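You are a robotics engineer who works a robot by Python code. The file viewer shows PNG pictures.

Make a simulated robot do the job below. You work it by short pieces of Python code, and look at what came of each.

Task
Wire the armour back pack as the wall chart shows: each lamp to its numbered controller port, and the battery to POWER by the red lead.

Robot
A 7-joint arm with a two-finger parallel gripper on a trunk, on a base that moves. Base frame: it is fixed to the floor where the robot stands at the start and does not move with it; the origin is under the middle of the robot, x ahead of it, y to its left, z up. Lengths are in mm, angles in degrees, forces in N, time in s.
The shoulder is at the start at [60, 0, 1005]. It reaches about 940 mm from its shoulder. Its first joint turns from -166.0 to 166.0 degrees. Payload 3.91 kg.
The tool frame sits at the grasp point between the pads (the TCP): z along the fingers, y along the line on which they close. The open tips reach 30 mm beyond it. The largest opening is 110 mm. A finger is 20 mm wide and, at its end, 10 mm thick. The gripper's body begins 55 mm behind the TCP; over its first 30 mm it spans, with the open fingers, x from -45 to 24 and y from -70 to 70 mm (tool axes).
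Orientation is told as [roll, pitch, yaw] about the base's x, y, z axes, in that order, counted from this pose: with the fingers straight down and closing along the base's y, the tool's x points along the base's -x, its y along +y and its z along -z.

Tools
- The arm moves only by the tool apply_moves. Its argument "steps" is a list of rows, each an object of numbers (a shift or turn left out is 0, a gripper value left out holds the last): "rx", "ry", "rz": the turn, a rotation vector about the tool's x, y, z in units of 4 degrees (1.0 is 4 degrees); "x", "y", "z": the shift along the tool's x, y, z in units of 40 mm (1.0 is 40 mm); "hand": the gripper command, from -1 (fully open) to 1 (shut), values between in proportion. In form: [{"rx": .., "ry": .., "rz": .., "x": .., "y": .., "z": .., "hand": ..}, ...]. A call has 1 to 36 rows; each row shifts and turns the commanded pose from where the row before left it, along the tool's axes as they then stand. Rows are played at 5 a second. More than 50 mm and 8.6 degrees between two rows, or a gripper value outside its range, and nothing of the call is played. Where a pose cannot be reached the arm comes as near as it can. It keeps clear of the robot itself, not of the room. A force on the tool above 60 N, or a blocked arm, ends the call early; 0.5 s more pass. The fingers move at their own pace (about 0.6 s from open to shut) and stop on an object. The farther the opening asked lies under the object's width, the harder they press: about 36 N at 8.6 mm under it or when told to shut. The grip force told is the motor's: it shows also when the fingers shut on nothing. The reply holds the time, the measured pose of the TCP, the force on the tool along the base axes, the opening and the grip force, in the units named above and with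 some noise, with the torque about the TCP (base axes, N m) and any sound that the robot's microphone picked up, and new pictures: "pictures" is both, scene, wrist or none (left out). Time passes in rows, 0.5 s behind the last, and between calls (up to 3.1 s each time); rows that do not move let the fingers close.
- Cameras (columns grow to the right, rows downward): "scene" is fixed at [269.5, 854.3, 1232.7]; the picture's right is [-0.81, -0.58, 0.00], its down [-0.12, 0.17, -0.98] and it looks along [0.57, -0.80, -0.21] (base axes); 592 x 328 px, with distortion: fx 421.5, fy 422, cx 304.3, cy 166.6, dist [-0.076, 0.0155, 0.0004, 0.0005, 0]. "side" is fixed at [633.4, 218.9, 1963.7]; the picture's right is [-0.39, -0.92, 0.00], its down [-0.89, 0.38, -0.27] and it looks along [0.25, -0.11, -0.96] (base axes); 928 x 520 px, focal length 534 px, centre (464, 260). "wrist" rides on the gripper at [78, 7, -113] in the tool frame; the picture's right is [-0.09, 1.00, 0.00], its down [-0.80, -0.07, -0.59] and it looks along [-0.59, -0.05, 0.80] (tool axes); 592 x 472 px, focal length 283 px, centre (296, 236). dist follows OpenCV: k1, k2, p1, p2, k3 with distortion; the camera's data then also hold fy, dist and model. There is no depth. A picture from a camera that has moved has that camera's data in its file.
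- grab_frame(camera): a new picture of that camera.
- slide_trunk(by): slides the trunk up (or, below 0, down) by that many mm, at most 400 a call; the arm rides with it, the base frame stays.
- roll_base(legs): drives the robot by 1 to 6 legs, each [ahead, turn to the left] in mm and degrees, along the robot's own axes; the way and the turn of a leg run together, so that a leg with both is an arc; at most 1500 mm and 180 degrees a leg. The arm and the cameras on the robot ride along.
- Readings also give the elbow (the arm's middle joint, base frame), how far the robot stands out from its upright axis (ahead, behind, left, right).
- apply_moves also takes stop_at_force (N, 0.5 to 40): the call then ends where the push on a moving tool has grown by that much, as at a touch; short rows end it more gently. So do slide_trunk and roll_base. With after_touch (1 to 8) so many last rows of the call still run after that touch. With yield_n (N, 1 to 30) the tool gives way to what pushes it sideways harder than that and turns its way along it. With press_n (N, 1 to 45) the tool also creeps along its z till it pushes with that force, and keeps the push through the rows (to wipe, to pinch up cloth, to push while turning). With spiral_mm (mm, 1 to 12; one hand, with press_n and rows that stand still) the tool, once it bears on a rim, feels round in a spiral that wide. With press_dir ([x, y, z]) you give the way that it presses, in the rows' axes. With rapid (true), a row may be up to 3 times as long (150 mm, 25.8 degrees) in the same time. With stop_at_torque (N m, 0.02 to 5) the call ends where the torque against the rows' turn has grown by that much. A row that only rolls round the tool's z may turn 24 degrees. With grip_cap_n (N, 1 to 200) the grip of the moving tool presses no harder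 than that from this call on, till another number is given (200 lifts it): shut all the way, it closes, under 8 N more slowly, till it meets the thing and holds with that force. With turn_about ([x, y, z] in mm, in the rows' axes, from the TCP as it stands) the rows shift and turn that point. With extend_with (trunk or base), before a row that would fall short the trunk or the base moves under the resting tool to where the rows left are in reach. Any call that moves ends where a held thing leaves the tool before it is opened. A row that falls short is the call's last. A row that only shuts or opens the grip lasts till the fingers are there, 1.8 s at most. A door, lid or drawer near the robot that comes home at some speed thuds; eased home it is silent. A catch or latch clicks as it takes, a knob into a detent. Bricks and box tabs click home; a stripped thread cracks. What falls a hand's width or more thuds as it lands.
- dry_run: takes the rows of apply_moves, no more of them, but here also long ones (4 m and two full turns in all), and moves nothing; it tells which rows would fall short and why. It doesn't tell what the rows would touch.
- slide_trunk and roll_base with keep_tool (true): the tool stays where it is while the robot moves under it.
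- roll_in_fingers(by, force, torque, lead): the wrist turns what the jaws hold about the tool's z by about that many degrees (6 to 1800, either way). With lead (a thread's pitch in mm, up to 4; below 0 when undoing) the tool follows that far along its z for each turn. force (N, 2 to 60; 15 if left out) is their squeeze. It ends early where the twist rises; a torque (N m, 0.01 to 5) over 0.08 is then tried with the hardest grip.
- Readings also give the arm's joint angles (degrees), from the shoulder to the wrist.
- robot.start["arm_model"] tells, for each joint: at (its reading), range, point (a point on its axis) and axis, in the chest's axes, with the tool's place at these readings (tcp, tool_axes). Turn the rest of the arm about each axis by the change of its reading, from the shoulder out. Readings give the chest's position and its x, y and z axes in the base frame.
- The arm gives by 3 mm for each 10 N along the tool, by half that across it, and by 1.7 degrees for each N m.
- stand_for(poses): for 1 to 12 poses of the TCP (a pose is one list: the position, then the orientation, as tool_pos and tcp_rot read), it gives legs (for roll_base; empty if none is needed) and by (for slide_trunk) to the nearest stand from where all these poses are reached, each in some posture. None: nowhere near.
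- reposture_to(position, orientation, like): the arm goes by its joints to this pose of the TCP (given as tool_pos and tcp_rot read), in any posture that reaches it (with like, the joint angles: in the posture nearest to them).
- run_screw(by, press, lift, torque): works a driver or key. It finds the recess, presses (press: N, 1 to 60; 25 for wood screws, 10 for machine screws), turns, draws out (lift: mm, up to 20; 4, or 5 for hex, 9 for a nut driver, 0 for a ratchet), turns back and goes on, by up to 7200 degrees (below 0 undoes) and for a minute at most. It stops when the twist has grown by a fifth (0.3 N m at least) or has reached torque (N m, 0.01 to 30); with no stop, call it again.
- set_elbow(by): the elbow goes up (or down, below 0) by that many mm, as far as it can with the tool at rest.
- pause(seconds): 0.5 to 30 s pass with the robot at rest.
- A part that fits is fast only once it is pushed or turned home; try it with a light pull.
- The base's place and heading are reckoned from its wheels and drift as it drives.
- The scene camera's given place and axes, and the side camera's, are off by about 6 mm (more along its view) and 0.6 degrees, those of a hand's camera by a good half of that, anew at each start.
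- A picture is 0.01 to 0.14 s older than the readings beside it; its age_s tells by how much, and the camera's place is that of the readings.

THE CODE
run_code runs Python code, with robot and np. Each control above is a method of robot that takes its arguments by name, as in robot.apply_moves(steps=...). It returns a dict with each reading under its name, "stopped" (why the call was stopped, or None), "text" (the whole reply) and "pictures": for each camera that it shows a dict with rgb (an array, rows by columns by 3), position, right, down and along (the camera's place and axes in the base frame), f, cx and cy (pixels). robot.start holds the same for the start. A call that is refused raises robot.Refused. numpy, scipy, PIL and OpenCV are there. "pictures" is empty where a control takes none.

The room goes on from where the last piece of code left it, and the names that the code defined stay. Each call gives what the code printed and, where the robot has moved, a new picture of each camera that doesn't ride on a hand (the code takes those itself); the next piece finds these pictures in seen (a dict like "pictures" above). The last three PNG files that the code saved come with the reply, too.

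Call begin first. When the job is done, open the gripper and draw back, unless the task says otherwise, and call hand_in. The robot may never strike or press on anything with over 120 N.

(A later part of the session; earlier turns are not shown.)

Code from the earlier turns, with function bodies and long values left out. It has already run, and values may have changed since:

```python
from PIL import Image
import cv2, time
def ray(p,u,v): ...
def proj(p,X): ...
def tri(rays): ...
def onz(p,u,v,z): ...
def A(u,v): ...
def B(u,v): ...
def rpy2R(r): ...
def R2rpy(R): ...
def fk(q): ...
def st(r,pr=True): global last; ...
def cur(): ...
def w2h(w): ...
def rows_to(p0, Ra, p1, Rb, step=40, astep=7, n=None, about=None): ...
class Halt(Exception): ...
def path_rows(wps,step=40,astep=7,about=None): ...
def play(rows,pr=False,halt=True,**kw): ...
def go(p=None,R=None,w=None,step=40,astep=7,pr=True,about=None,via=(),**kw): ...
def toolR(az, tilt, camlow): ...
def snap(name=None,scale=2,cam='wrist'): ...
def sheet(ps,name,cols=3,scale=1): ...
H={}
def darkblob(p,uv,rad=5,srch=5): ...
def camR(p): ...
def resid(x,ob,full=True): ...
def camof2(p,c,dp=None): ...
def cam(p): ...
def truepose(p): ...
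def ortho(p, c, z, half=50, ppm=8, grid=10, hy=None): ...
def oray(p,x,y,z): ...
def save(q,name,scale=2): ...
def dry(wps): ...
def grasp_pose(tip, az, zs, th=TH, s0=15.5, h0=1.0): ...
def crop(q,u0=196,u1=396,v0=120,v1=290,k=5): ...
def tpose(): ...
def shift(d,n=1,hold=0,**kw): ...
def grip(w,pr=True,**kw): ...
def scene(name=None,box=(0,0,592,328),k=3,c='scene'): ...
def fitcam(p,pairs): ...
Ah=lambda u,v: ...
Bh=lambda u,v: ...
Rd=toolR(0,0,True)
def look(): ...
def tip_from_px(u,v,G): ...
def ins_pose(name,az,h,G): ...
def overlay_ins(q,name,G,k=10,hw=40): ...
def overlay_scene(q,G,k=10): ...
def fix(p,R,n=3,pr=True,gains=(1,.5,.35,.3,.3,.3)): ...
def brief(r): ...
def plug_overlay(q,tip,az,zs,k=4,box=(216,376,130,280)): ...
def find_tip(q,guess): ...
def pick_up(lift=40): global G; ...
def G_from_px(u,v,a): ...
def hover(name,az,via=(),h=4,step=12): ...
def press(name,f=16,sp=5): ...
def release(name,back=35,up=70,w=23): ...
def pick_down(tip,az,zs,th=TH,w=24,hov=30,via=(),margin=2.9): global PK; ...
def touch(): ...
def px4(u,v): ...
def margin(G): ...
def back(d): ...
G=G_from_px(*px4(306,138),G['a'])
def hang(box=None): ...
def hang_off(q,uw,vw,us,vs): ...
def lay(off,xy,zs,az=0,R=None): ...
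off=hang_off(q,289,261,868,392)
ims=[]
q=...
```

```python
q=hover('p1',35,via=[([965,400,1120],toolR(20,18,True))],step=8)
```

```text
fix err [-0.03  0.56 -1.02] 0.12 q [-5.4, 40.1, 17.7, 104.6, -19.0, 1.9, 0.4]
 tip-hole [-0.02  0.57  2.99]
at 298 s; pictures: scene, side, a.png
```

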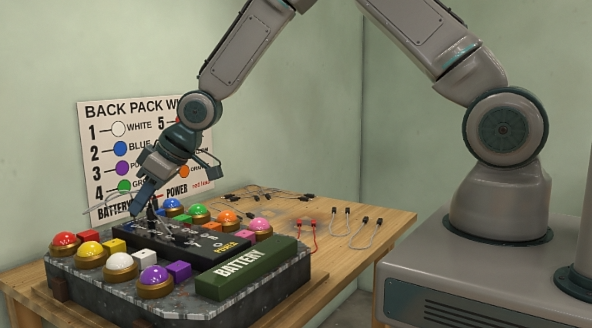

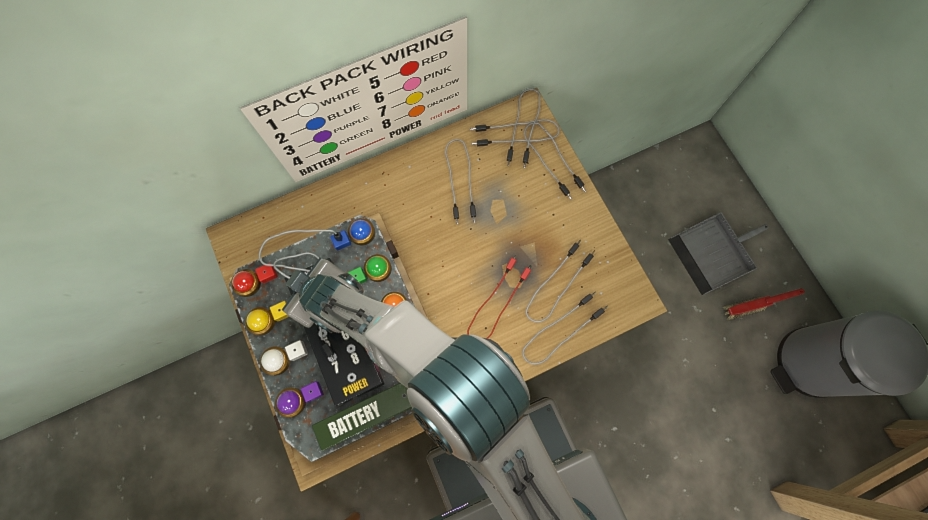

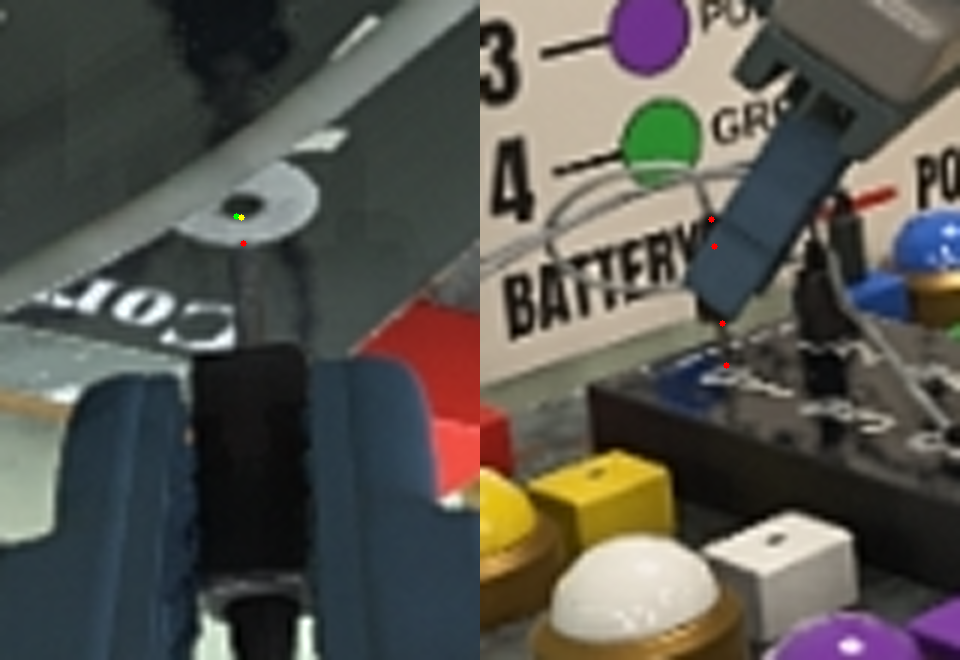

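```python
r=press('p1')
if 'snap' in r['text']:
    q=release('p1',up=60)
    go([880,410,1100],toolR(0,0,True),stop_at_force=4);qa=snap()
    go([850,415,1030],toolR(180,25,False),stop_at_force=4);qb=snap()
    sheet([cv2.resize(q['rgb'][60:300,146:446],(750,600)),cv2.resize(qa['rgb'][0:300,110:485],(750,600))],'a.png',2)
    sheet([ortho(x,(825,415),953,40,8) for x in (qa,qb)],'b.png',2)
```

```text
t 302.1 pos [949.4, 415.9, 979.5] rot [-0.6, -38.0, 35.2] F [-1.5, -1.0, 2.6] w 10.9 g 36.3 q [-7.4, 41.9, 14.8, 105.9, -18.8, -3.6, 0.4] STOP stopped in row 10: it sank and bears again, or is held from two sides; the commanded pose is now the measured one
['force: [-1.5, -1.0, 2.6]', 'mean force: [-0.39, -0.47, 6.06]', 'torque: [0.0, 0.06, 0.02]', 'gripper_width: 10.9', 'grip_force: 36.3', 'the tool went since the first touch: [-1.1, -0.4, -6.6]', 'heard: snap', 'stopped in row 10: it sank and bears again, or is held from two sides; the commanded pose is now the measured one']
 tip-hole [  1.12   0.06 -13.27]
t 304.3 pos [949.5, 416.0, 979.5] rot [-0.5, -37.9, 35.4] F [-1.5, -0.1, -0.7] w 10.9 g 35.9 q [-7.5, 41.8, 14.8, 106.0, -18.7, -3.5, 0.4] STOP stopped in row 6: the force on the tool changed by as much as was asked; the commanded pose now lies on the row's line, as far along as the tool got
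 pull [-1.9, -2.3, -0.5] [ -0.2  -0.5 -14.1] []
t 313.0 pos [879.0, 410.2, 1098.8] rot [0.1, 0.0, 0.0] F [0.2, 0.6, 0.3] w 22.6 g 0.0 q [-16.0, 32.9, 11.3, 88.3, -6.9, 59.4, 30.1]  
t 316.7 pos [850.3, 414.8, 1031.1] rot [-0.2, 25.1, 0.0] F [-0.1, 0.0, 0.3] w 22.6 g 0.0 q [-13.5, 47.3, 14.2, 77.9, 0.4, 78.3, 26.1]
at 317 s; pictures: scene, side, a.png, b.png
```

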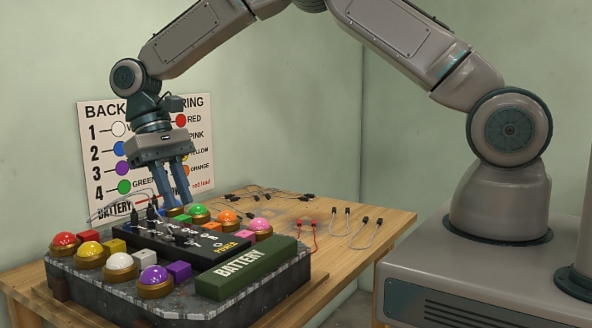

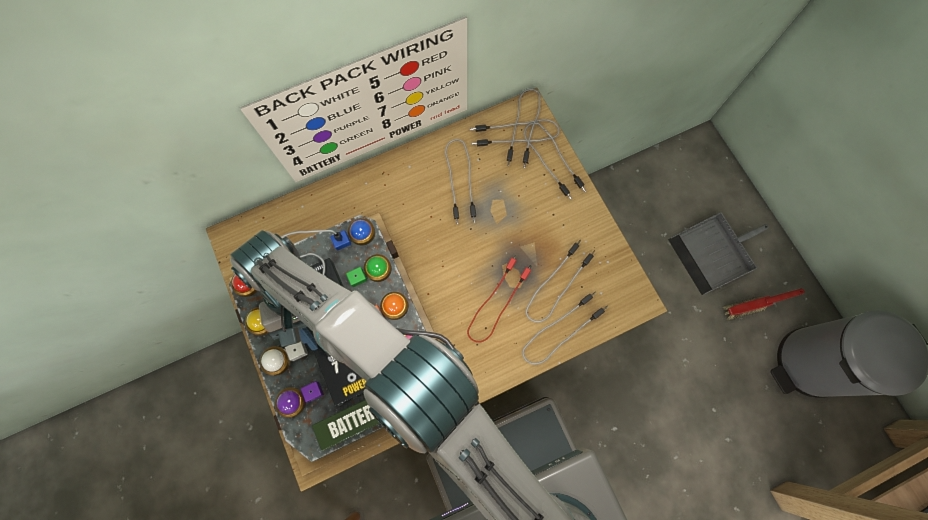

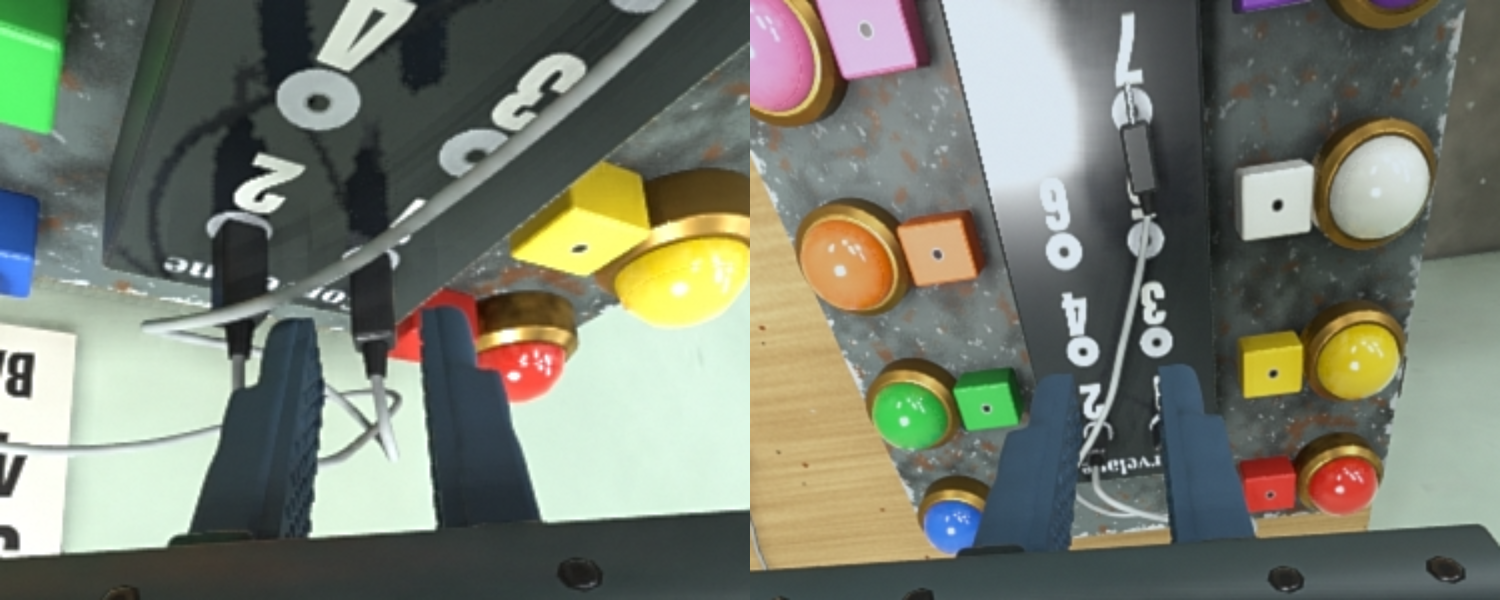

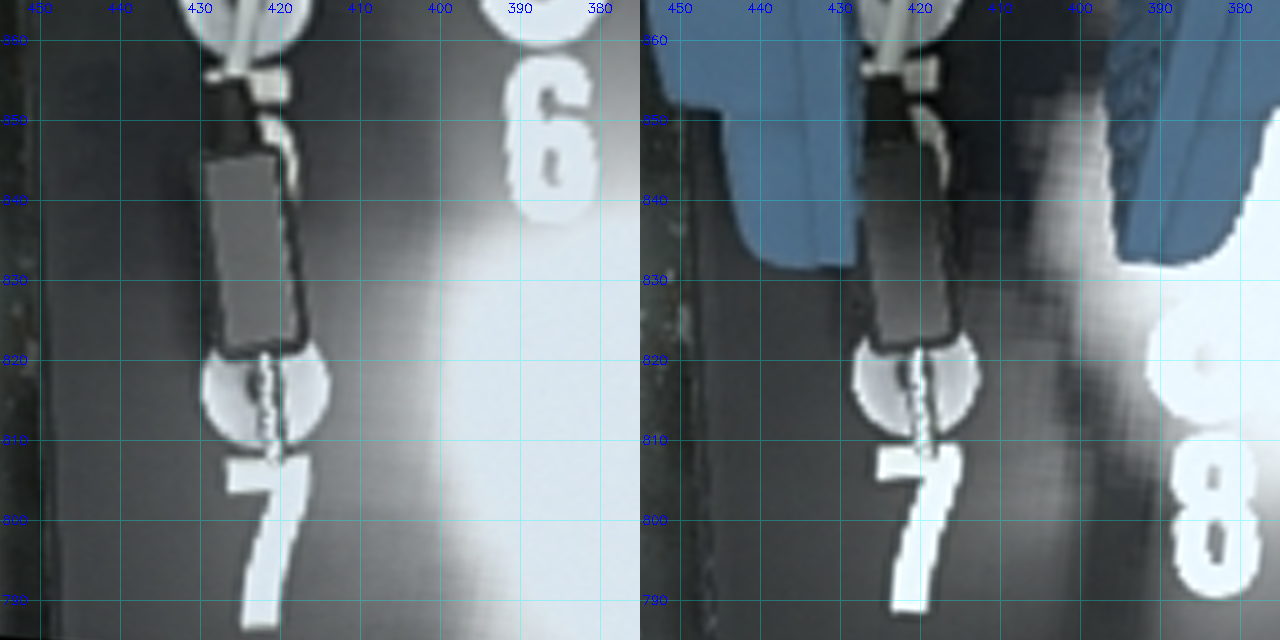

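```python
def pick(tip,az,zs,th=50,via=(),margin_=3.5,w=24,hov=30):
    q=pick_down(tip,az,zs,th=th,via=via,margin=margin_,w=w,hov=hov)
    im=touch();return im
im=pick((807.4,420.3),185,947)
Image.fromarray(im).save('a.png')
```

```text
off by 3.1 mm 0.2 deg
 fix err [0.45 0.24 0.85] 0.43 q [-14.8, 68.4, 15.7, 52.5, 3.5, 107.2, 23.3]
t 325.7 pos [854.0, 423.5, 972.2] rot [-0.3, 50.3, 4.3] F [-0.1, -0.2, 0.3] w 23.8 g 0.1 q [-14.9, 69.8, 15.5, 52.1, 3.3, 106.3, 22.9] STOP stopped in row 12: the force on the tool changed by as much as was asked; the commanded pose now lies on the row's line, as far along as the tool got
 touch True corner h -1.54 d [ 0.93  0.02 -1.58]
at 326 s; pictures: scene, side, a.png
```

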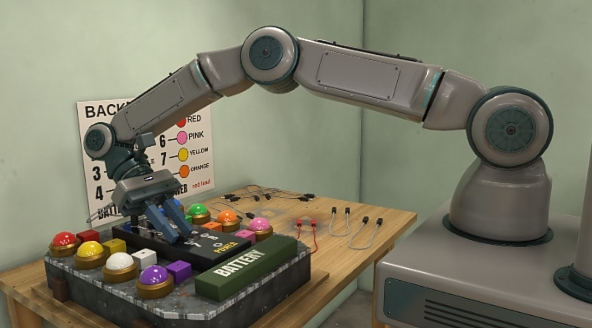

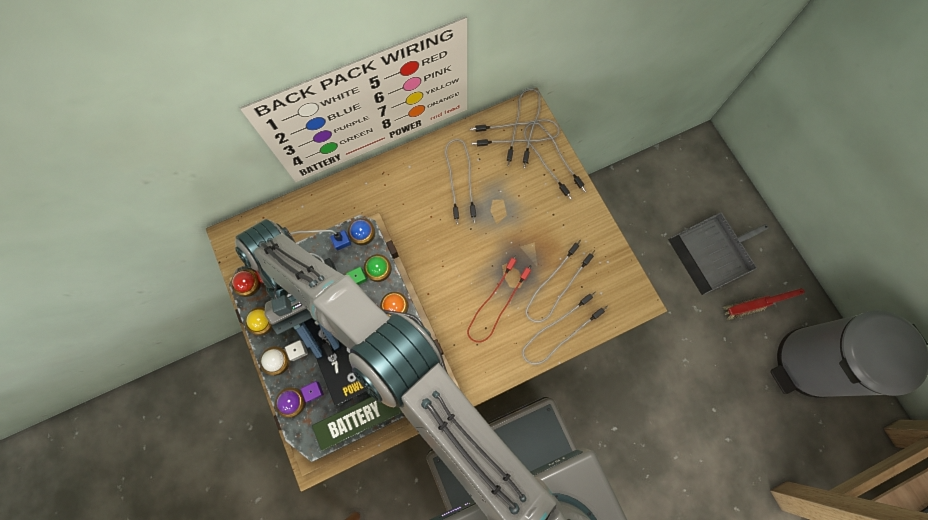

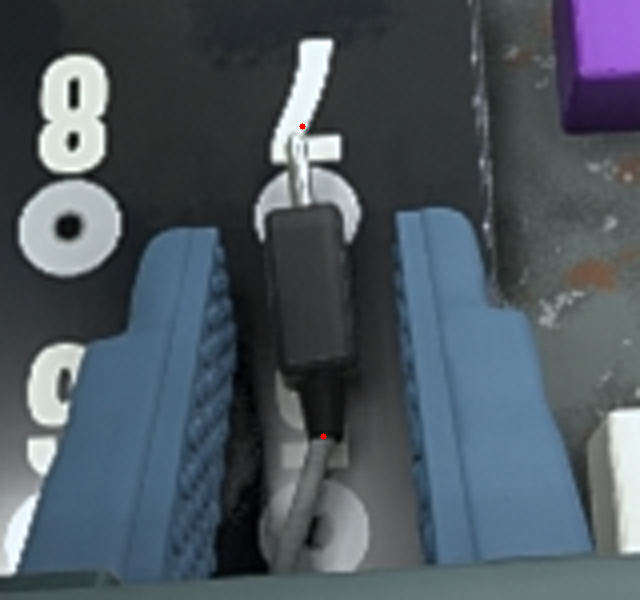

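```python
ims=pick_up(40)
go([880,470,1190],toolR(0,0,True),via=[([850,440,1100],toolR(185,35,False))],step=10,astep=4,stop_at_force=4)
q=snap()
sheet([ims[1],cv2.resize(q['rgb'][0:300,136:456],(640,600)),cv2.resize(scene(None,(50,90,242,270),3)[0],(640,600))],'a.png',3)
```

```text
t 326.8 pos [854.0, 423.6, 972.4] rot [0.2, 49.8, 4.8] F [0.1, 0.0, -0.2] w 10.9 g 35.7 q [-14.8, 69.4, 15.5, 52.7, 3.3, 105.6, 22.7]  
{'tip': array([14.85,  1.1 , 47.92]), 'a': array([0.64, 0.  , 0.77])} [291.96 161.02] w 10.9
t 336.8 pos [880.8, 469.1, 1189.2] rot [-0.2, -0.1, 0.1] F [-0.1, 0.1, -0.2] w 10.9 g 36.2 q [-22.3, 33.3, 11.4, 72.3, -6.7, 75.1, 34.5]
at 337 s; pictures: scene, side, a.png
```

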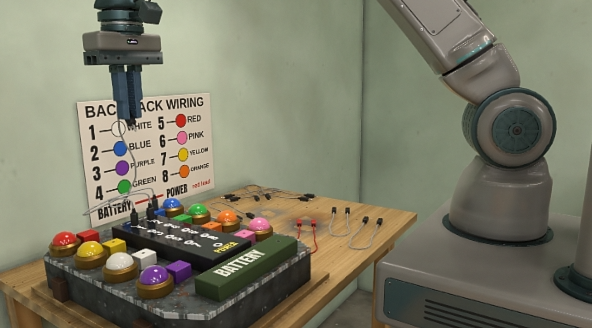

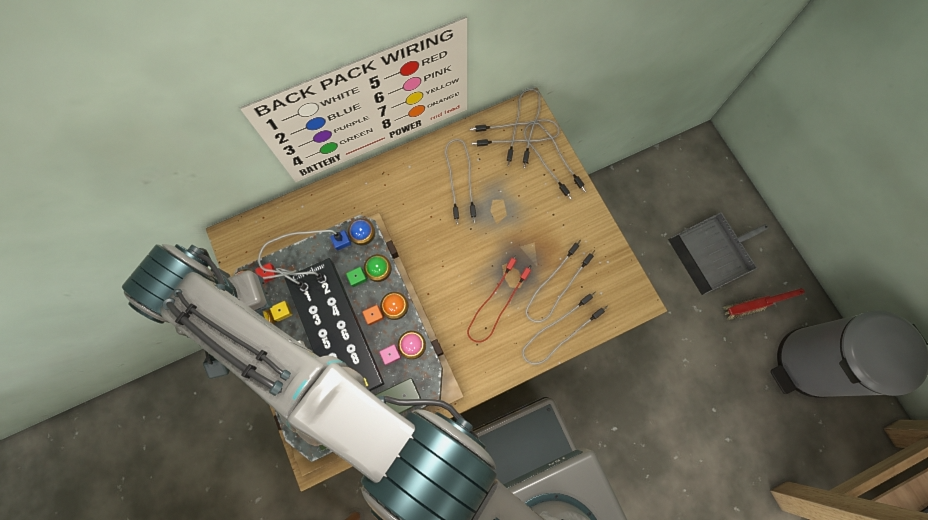

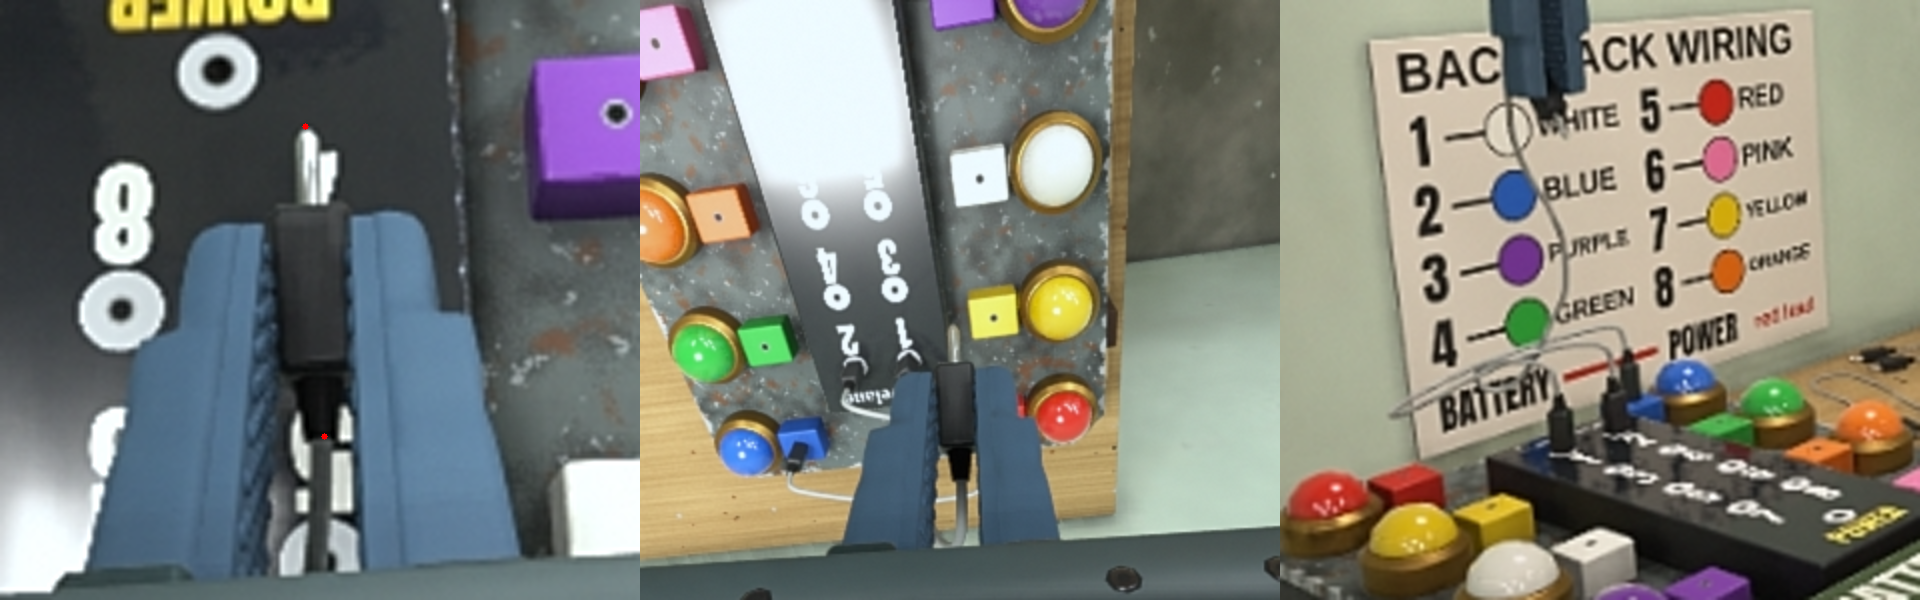

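```python
G=G_from_px(*px4(307,128),G['a']);print(margin(G))
q=hover('white',65,via=[([860,520,1090],toolR(60,25,True))],step=8)
```

```text
5.098409736277603
 fix err [ 0.62 -2.47 -0.42] 0.22 q [14.1, 45.4, 44.7, 115.7, -11.8, 0.7, -38.8]
 tip-hole [ 0.57 -2.47  3.57]
at 348 s; pictures: scene, side, a.png
```

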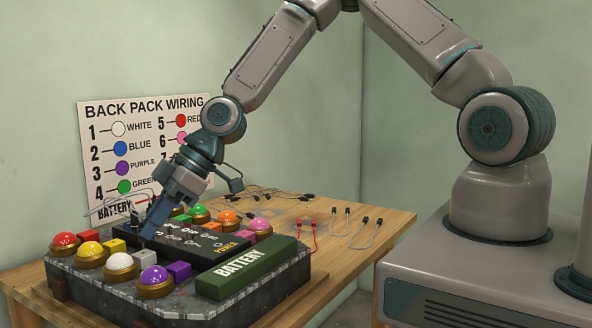

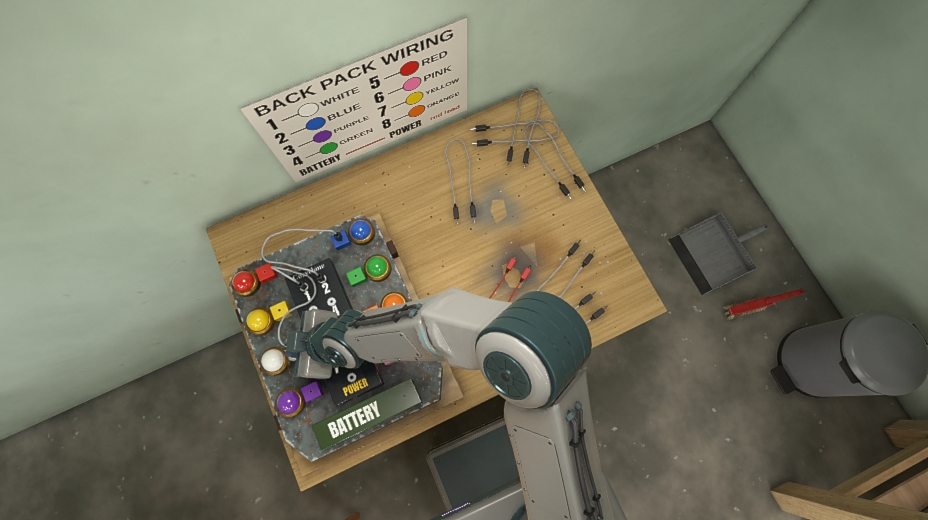

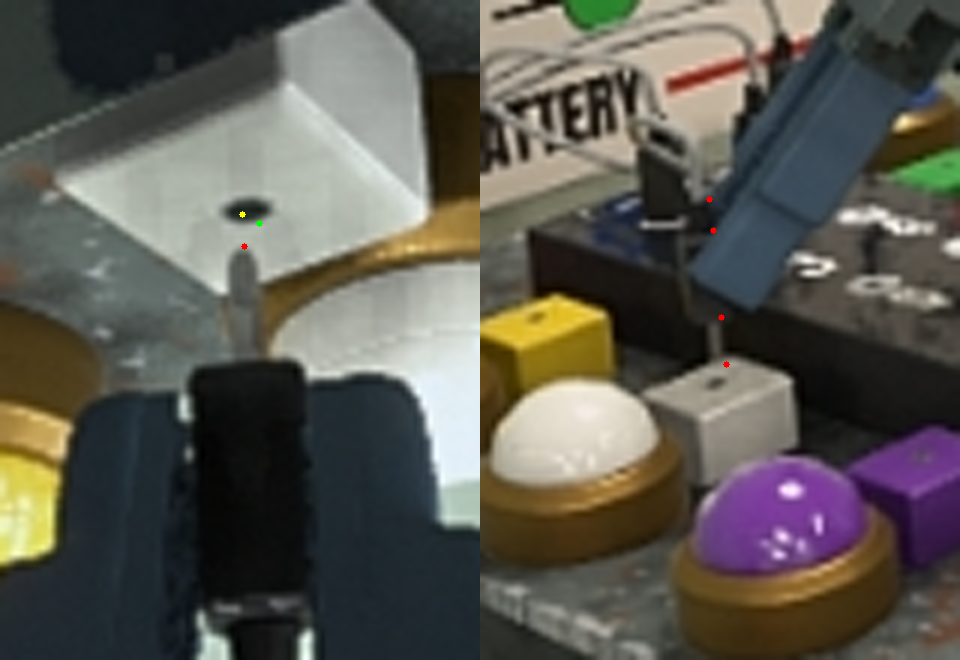

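```python
r=press('white')
def overview(name='a.png',q=None):
    qa=snap()
    a=cv2.resize(qa['rgb'][0:290,96:496],None,fx=2.2,fy=2.2,interpolation=cv2.INTER_CUBIC);b=cv2.resize(scene(None,(40,150,300,320),4)[0],(976,638),interpolation=cv2.INTER_AREA)
    Image.fromarray(np.hstack([a,b])).save(name);return qa
if 'snap' in r['text']:
    q=release('white',up=70)
    go([930,400,1170],toolR(0,0,True),w=110,stop_at_force=4);overview()
    Image.fromarray(crop(q,196,396,90,250,3)).save('b.png')
```

```text
t 352.6 pos [849.4, 462.0, 970.7] rot [0.8, -42.4, 65.2] F [-1.0, -1.4, 4.0] w 10.9 g 36.0 q [15.8, 49.7, 45.7, 116.1, -14.2, -2.9, -40.6] STOP stopped in row 10: it sank and bears again, or is held from two sides; the commanded pose is now the measured one
['force: [-1.0, -1.4, 4.0]', 'mean force: [-0.56, 0.96, 5.53]', 'torque: [-0.02, -0.02, 0.0]', 'gripper_width: 10.9', 'grip_force: 36.0', 'the tool went since the first touch: [-0.2, -1.5, -7.0]', 'heard: snap', 'stopped in row 10: it sank and bears again, or is held from two sides; the commanded pose is now the measured one']
 tip-hole [ -0.65   1.43 -14.95]
t 354.6 pos [849.5, 462.1, 970.7] rot [0.6, -42.3, 65.3] F [-0.2, -1.0, -0.5] w 10.9 g 36.2 q [15.7, 49.6, 45.6, 116.2, -14.2, -2.8, -40.5] STOP stopped in row 6: the force on the tool changed by as much as was asked; the commanded pose now lies on the row's line, as far along as the tool got
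 pull [-2.3, -0.6, 0.5] [  0.5   2.3 -15.2] []
  off by 3.5 mm 0.0 deg
t 366.0 pos [928.2, 401.6, 1168.5] rot [0.1, 0.4, 0.1] F [0.9, -0.3, 0.2] w 109.4 g 0.0 q [-11.5, 36.6, 16.5, 70.5, -9.8, 74.6, 28.6]
at 366 s; pictures: scene, side, a.png, b.png
```

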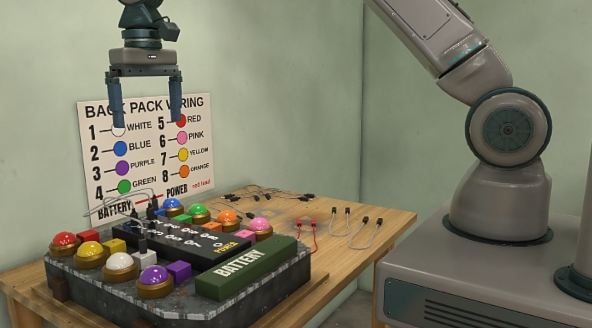

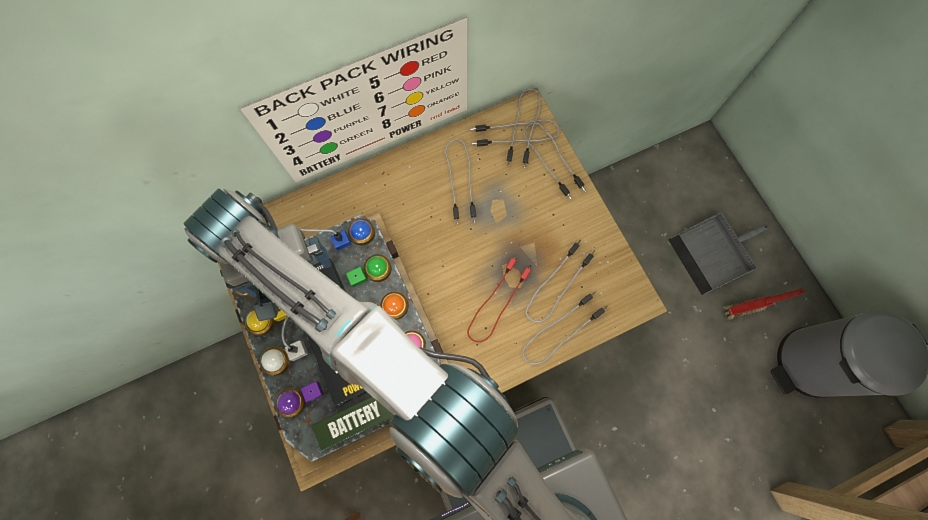

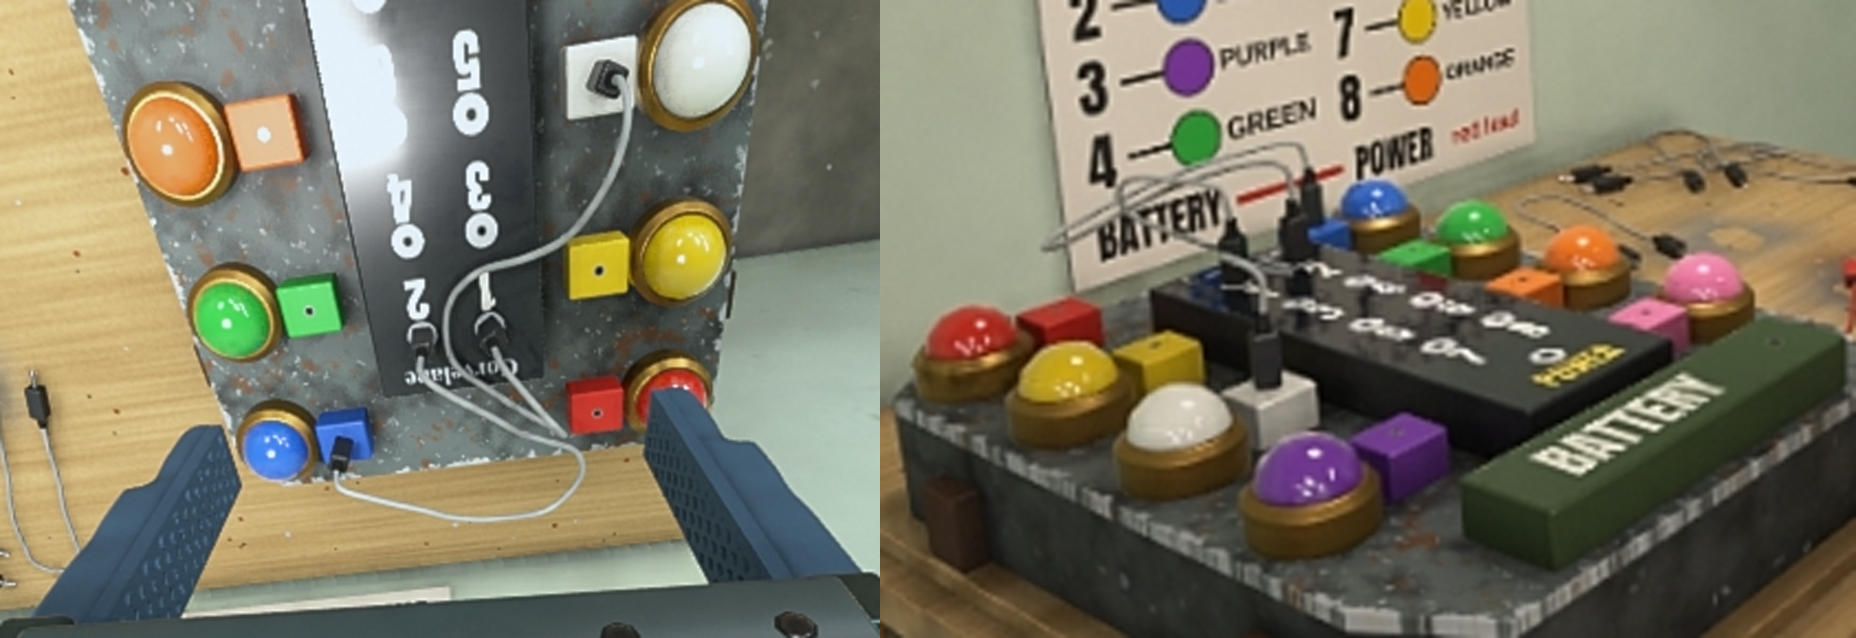

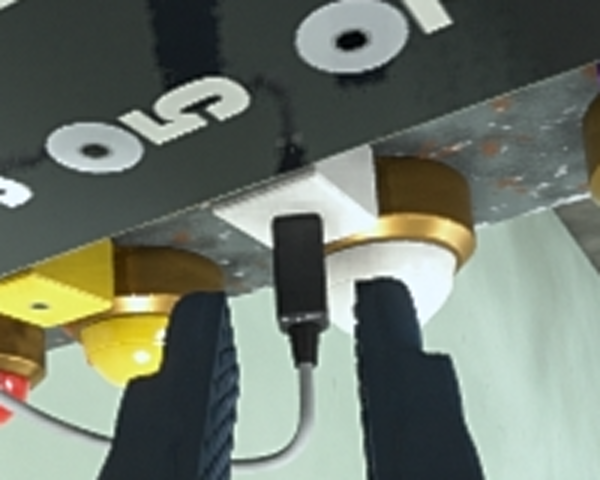

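```python
def release(name,back=35,up=70,w=23):
    F0=robot.pause(seconds=0.6)['force'];d=float(np.clip((F0[2]+3)/1.8,1.5,4.5))
    r=shift((0,0,d),n=6,stop_at_force=9,halt=False);F=robot.pause(seconds=0.8)['force'];tp,tR=tpose()
    print(' pull',F0,F,(tp+tR@G['tip']-H[name]).round(1),[l for l in r['text'].split('\n') if 'heard' in l])
    shift((0,0,-1.5));grip(w,pr=False)
    p,R=cur();go(p-R[:,2]*back,R,step=8,pr=False,stop_at_force=5);q=snap()
    go(p-R[:,2]*back+[0,0,up],R,step=15,pr=False,stop_at_force=4)
    return q
go([800,0,1150],toolR(60,0,True),w=24)
go([752,-80,960],toolR(-77,25,False));q=snap()
Image.fromarray(ortho(q,(735,-105),846,45,8)).save('a.png')
```

```text
t 368.9 pos [798.1, -2.0, 1152.7] rot [-0.1, -0.1, 60.0] F [-0.1, -1.2, 0.1] w 23.9 g 0.1 q [38.3, 16.2, 17.4, 105.5, -5.5, 58.9, -77.8]  
  off by 3.9 mm 0.1 deg
t 371.0 pos [751.3, -78.7, 960.0] rot [0.2, 25.1, 102.6] F [0.0, -0.1, 0.3] w 23.9 g 0.1 q [20.1, 31.5, -7.1, 126.9, -69.3, 17.2, -61.0]
at 371 s; pictures: scene, side, a.png
```

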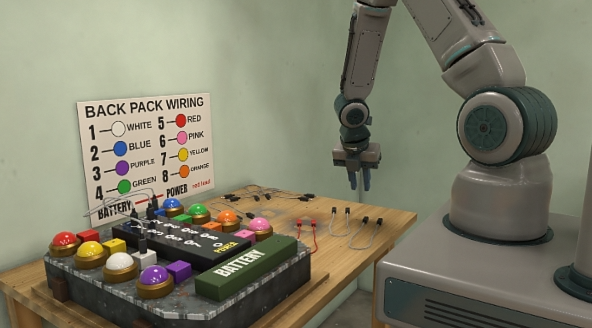

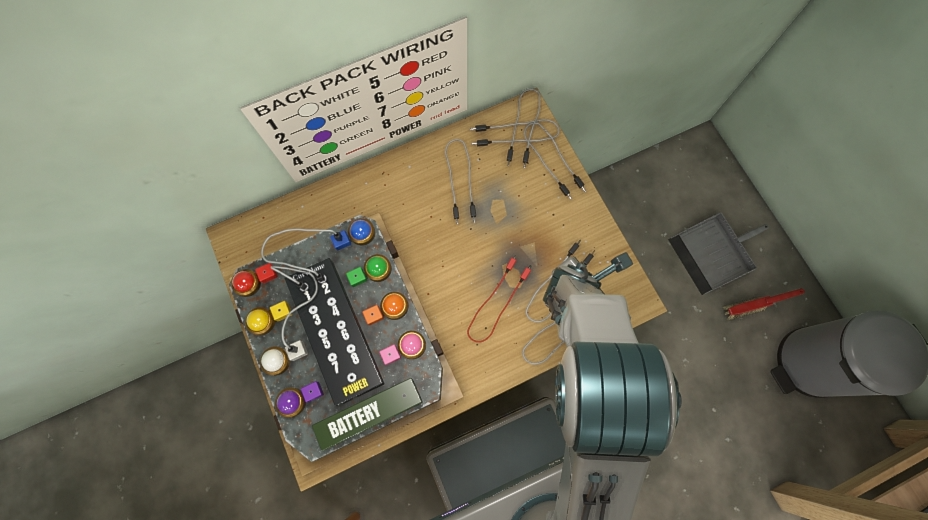

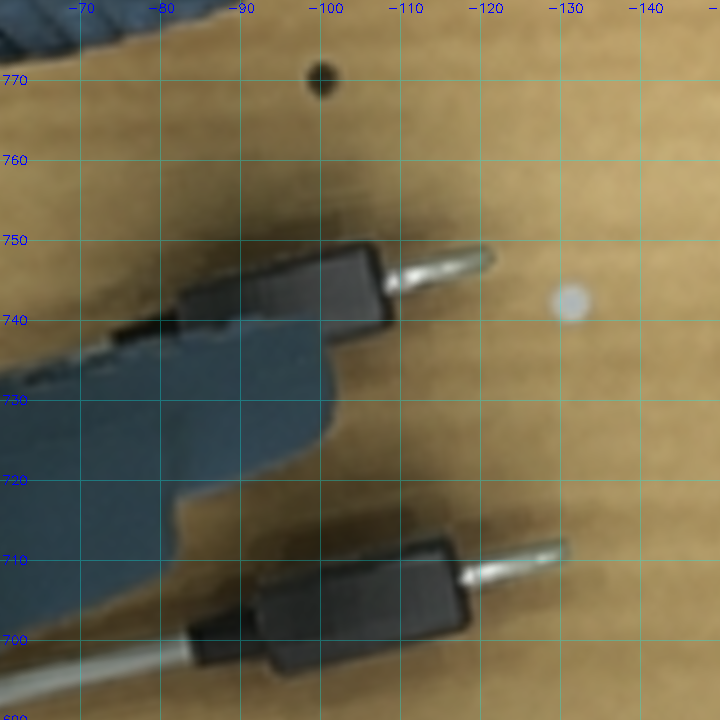

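```python
im=pick((748.2,-122.3),-76.4,840,th=54)
Image.fromarray(im).save('a.png')
```

```text
fix err [ 0.7  -0.42 -0.3 ] 0.28 q [4.8, 53.7, -12.2, 131.8, -122.3, 47.6, 11.7]
t 379.4 pos [737.3, -78.0, 865.7] rot [-0.1, 54.0, 103.3] F [-0.2, -0.8, 0.2] w 24.2 g 0.1 q [5.1, 55.6, -11.8, 131.0, -122.8, 48.3, 12.9] STOP stopped in row 11: the force on the tool changed by as much as was asked; the commanded pose now lies on the row's line, as far along as the tool got
 touch True corner h 0.91 d [0.02 0.14 0.9 ]
at 380 s; pictures: scene, side, a.png
```

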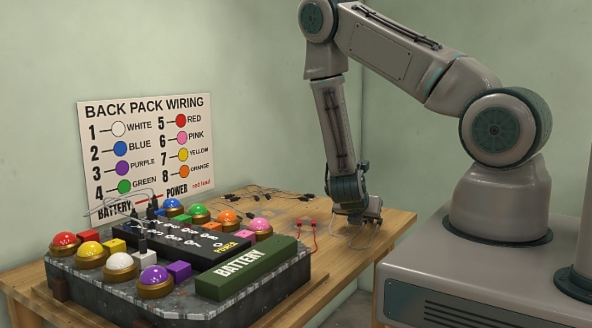

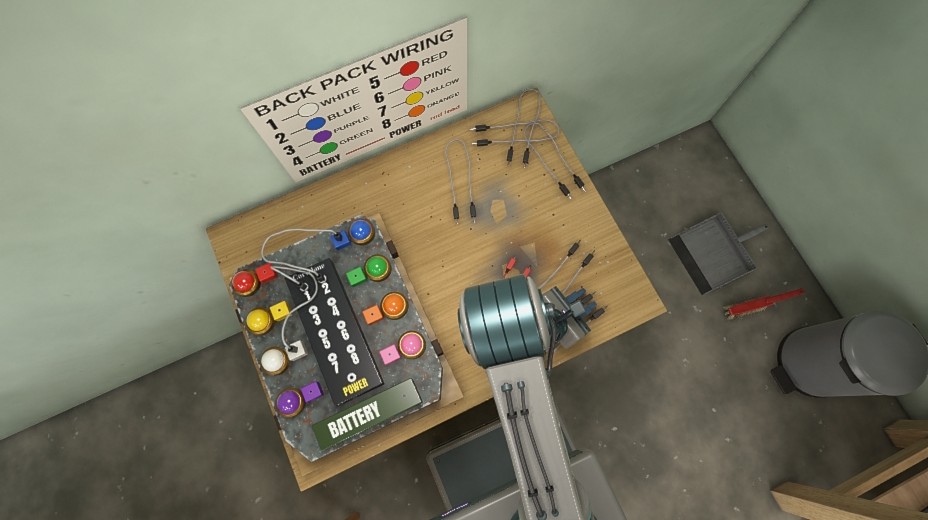

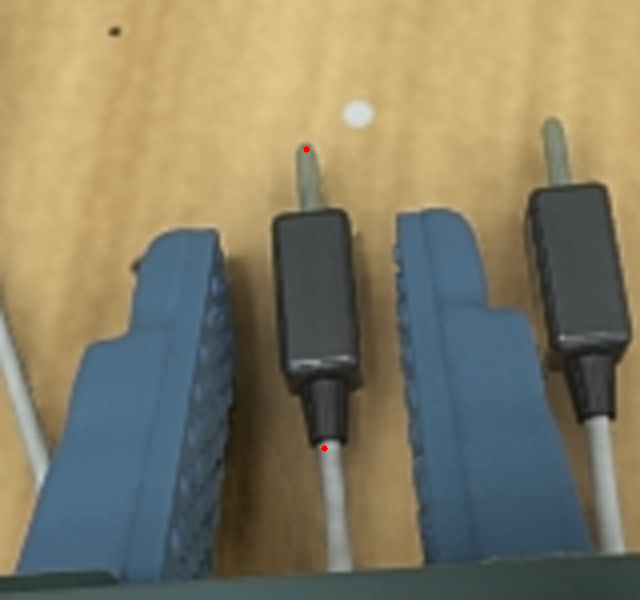

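```python
ims=pick_up(40)
go([760,-40,1330],toolR(-77,0,False),via=[([745,-70,1050],toolR(-77,25,False))],step=15,astep=4)
go([735,398,1345],Rd,via=[([740,180,1370],Rd),([735,398,1370],Rd)],step=12,astep=4)
q,im=hang();Image.fromarray(np.hstack([im,ims[1][:560]])).save('a.png')
```

```text
t 380.5 pos [737.2, -78.1, 865.8] rot [-0.1, 54.0, 103.3] F [-0.9, -0.2, 0.5] w 10.6 g 35.7 q [5.1, 55.6, -11.8, 131.0, -122.8, 48.3, 12.9]  
{'tip': array([10.44,  1.1 , 49.58]), 'a': array([0.59, 0.  , 0.81])} [292.67 166.78] w 10.6
t 388.5 pos [760.8, -39.1, 1328.6] rot [0.4, 0.1, 103.0] F [0.0, -0.1, 0.0] w 10.6 g 35.8 q [34.8, 8.0, 5.7, 85.8, -1.1, 86.4, -131.0]  
t 399.1 pos [734.6, 396.5, 1346.3] rot [0.0, -0.4, 0.2] F [0.4, -0.4, 0.1] w 10.6 g 36.1 q [-0.1, 5.9, 34.0, 86.8, -3.5, 87.9, 34.9]
at 403 s; pictures: scene, side, a.png
```

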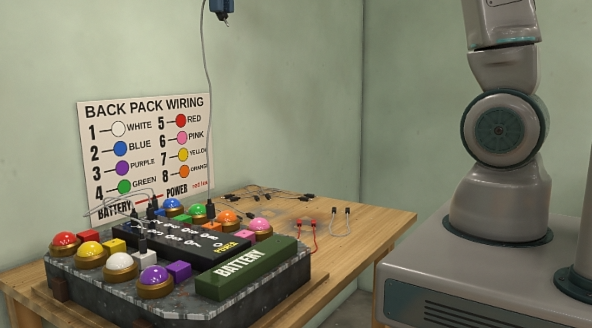

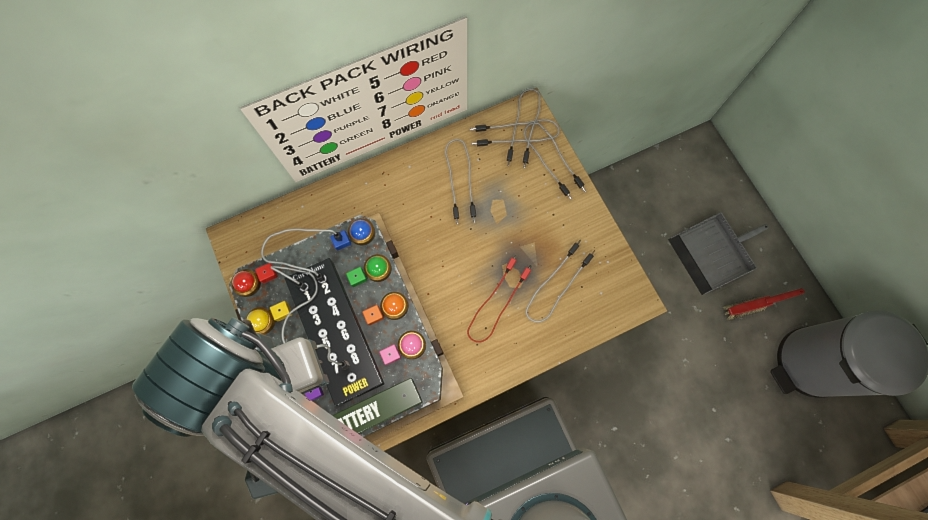

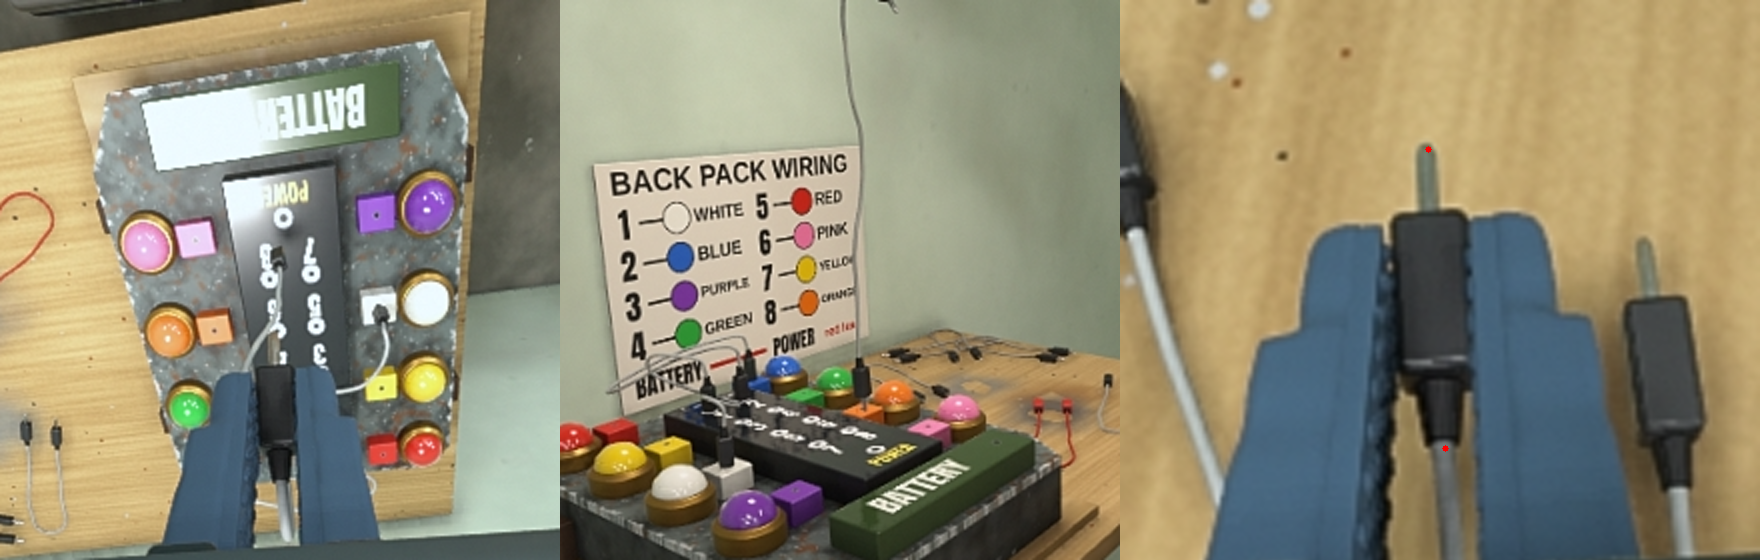

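```python
G=G_from_px(*px4(306,143),G['a']);print(margin(G))
def lay(off,xy,zs,az=0,R=None,far=True):
    R=Rd if R is None else R
    p=np.array([xy[0],xy[1],zs])-off;d=np.array([np.cos(np.radians(az)),np.sin(np.radians(az)),0])
    go(p+[0,0,12],R,step=5,pr=False);robot.pause(seconds=1.5)
    go(p+[0,0,-2],R,step=4,pr=False)
    go(p+d*65+[0,0,-20],R,step=5,pr=False);go(p+d*130+[0,0,-68],R,step=5,pr=False)
    if far: go(p+d*170+[0,0,-92],toolR(180,10,False),step=5,pr=False)
    return snap()
off=hang_off(q,277,259,861,381)
q=lay(off,(792,396),947,az=-8)
Image.fromarray(ortho(q,(820,400),953,55,5)).save('a.png')
```

```text
4.394841620996871
B [ 787.36  393.38 1001.4 ] [1.5 1.5] off [  52.97   -3.29 -370.76]
at 418 s; pictures: scene, side, a.png
```

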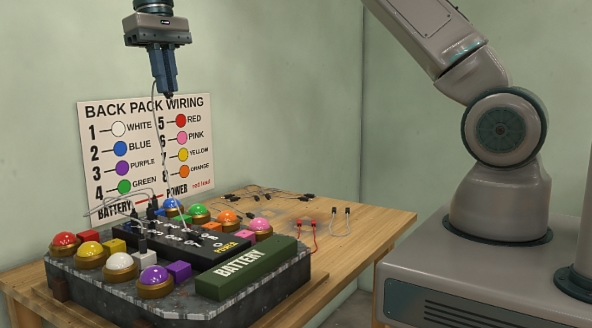

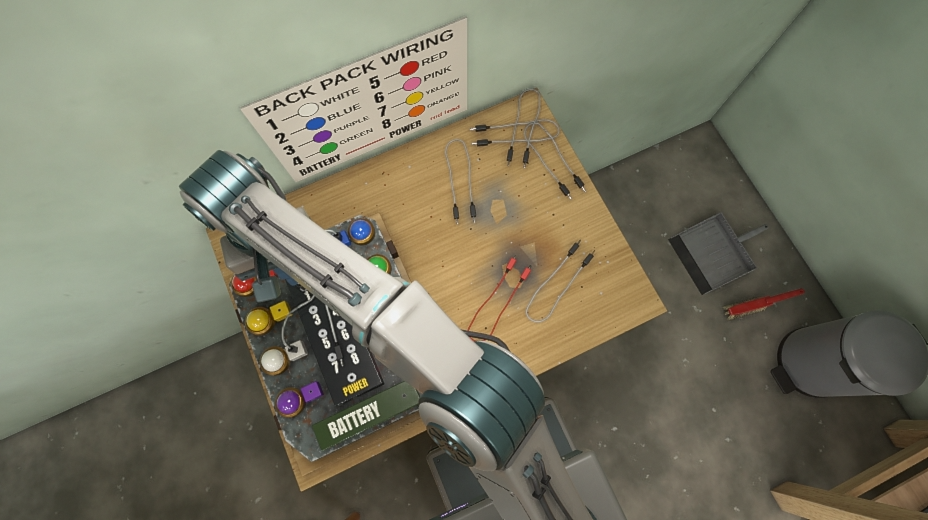

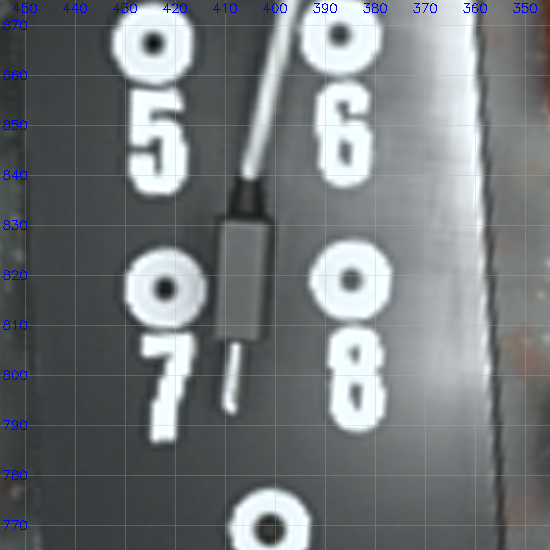

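```python
q=hover('green',-25,via=[([930,290,1140],toolR(-25,12,True)),([935,295,1070],toolR(-25,30,True))],step=8)
```

```text
fix err [ 0.29  0.04 -0.39] 0.37 q [-28.9, 38.7, -6.2, 106.7, -66.4, 25.3, 110.4]
 tip-hole [0.24 0.32 3.55]
at 430 s; pictures: scene, side, a.png
```

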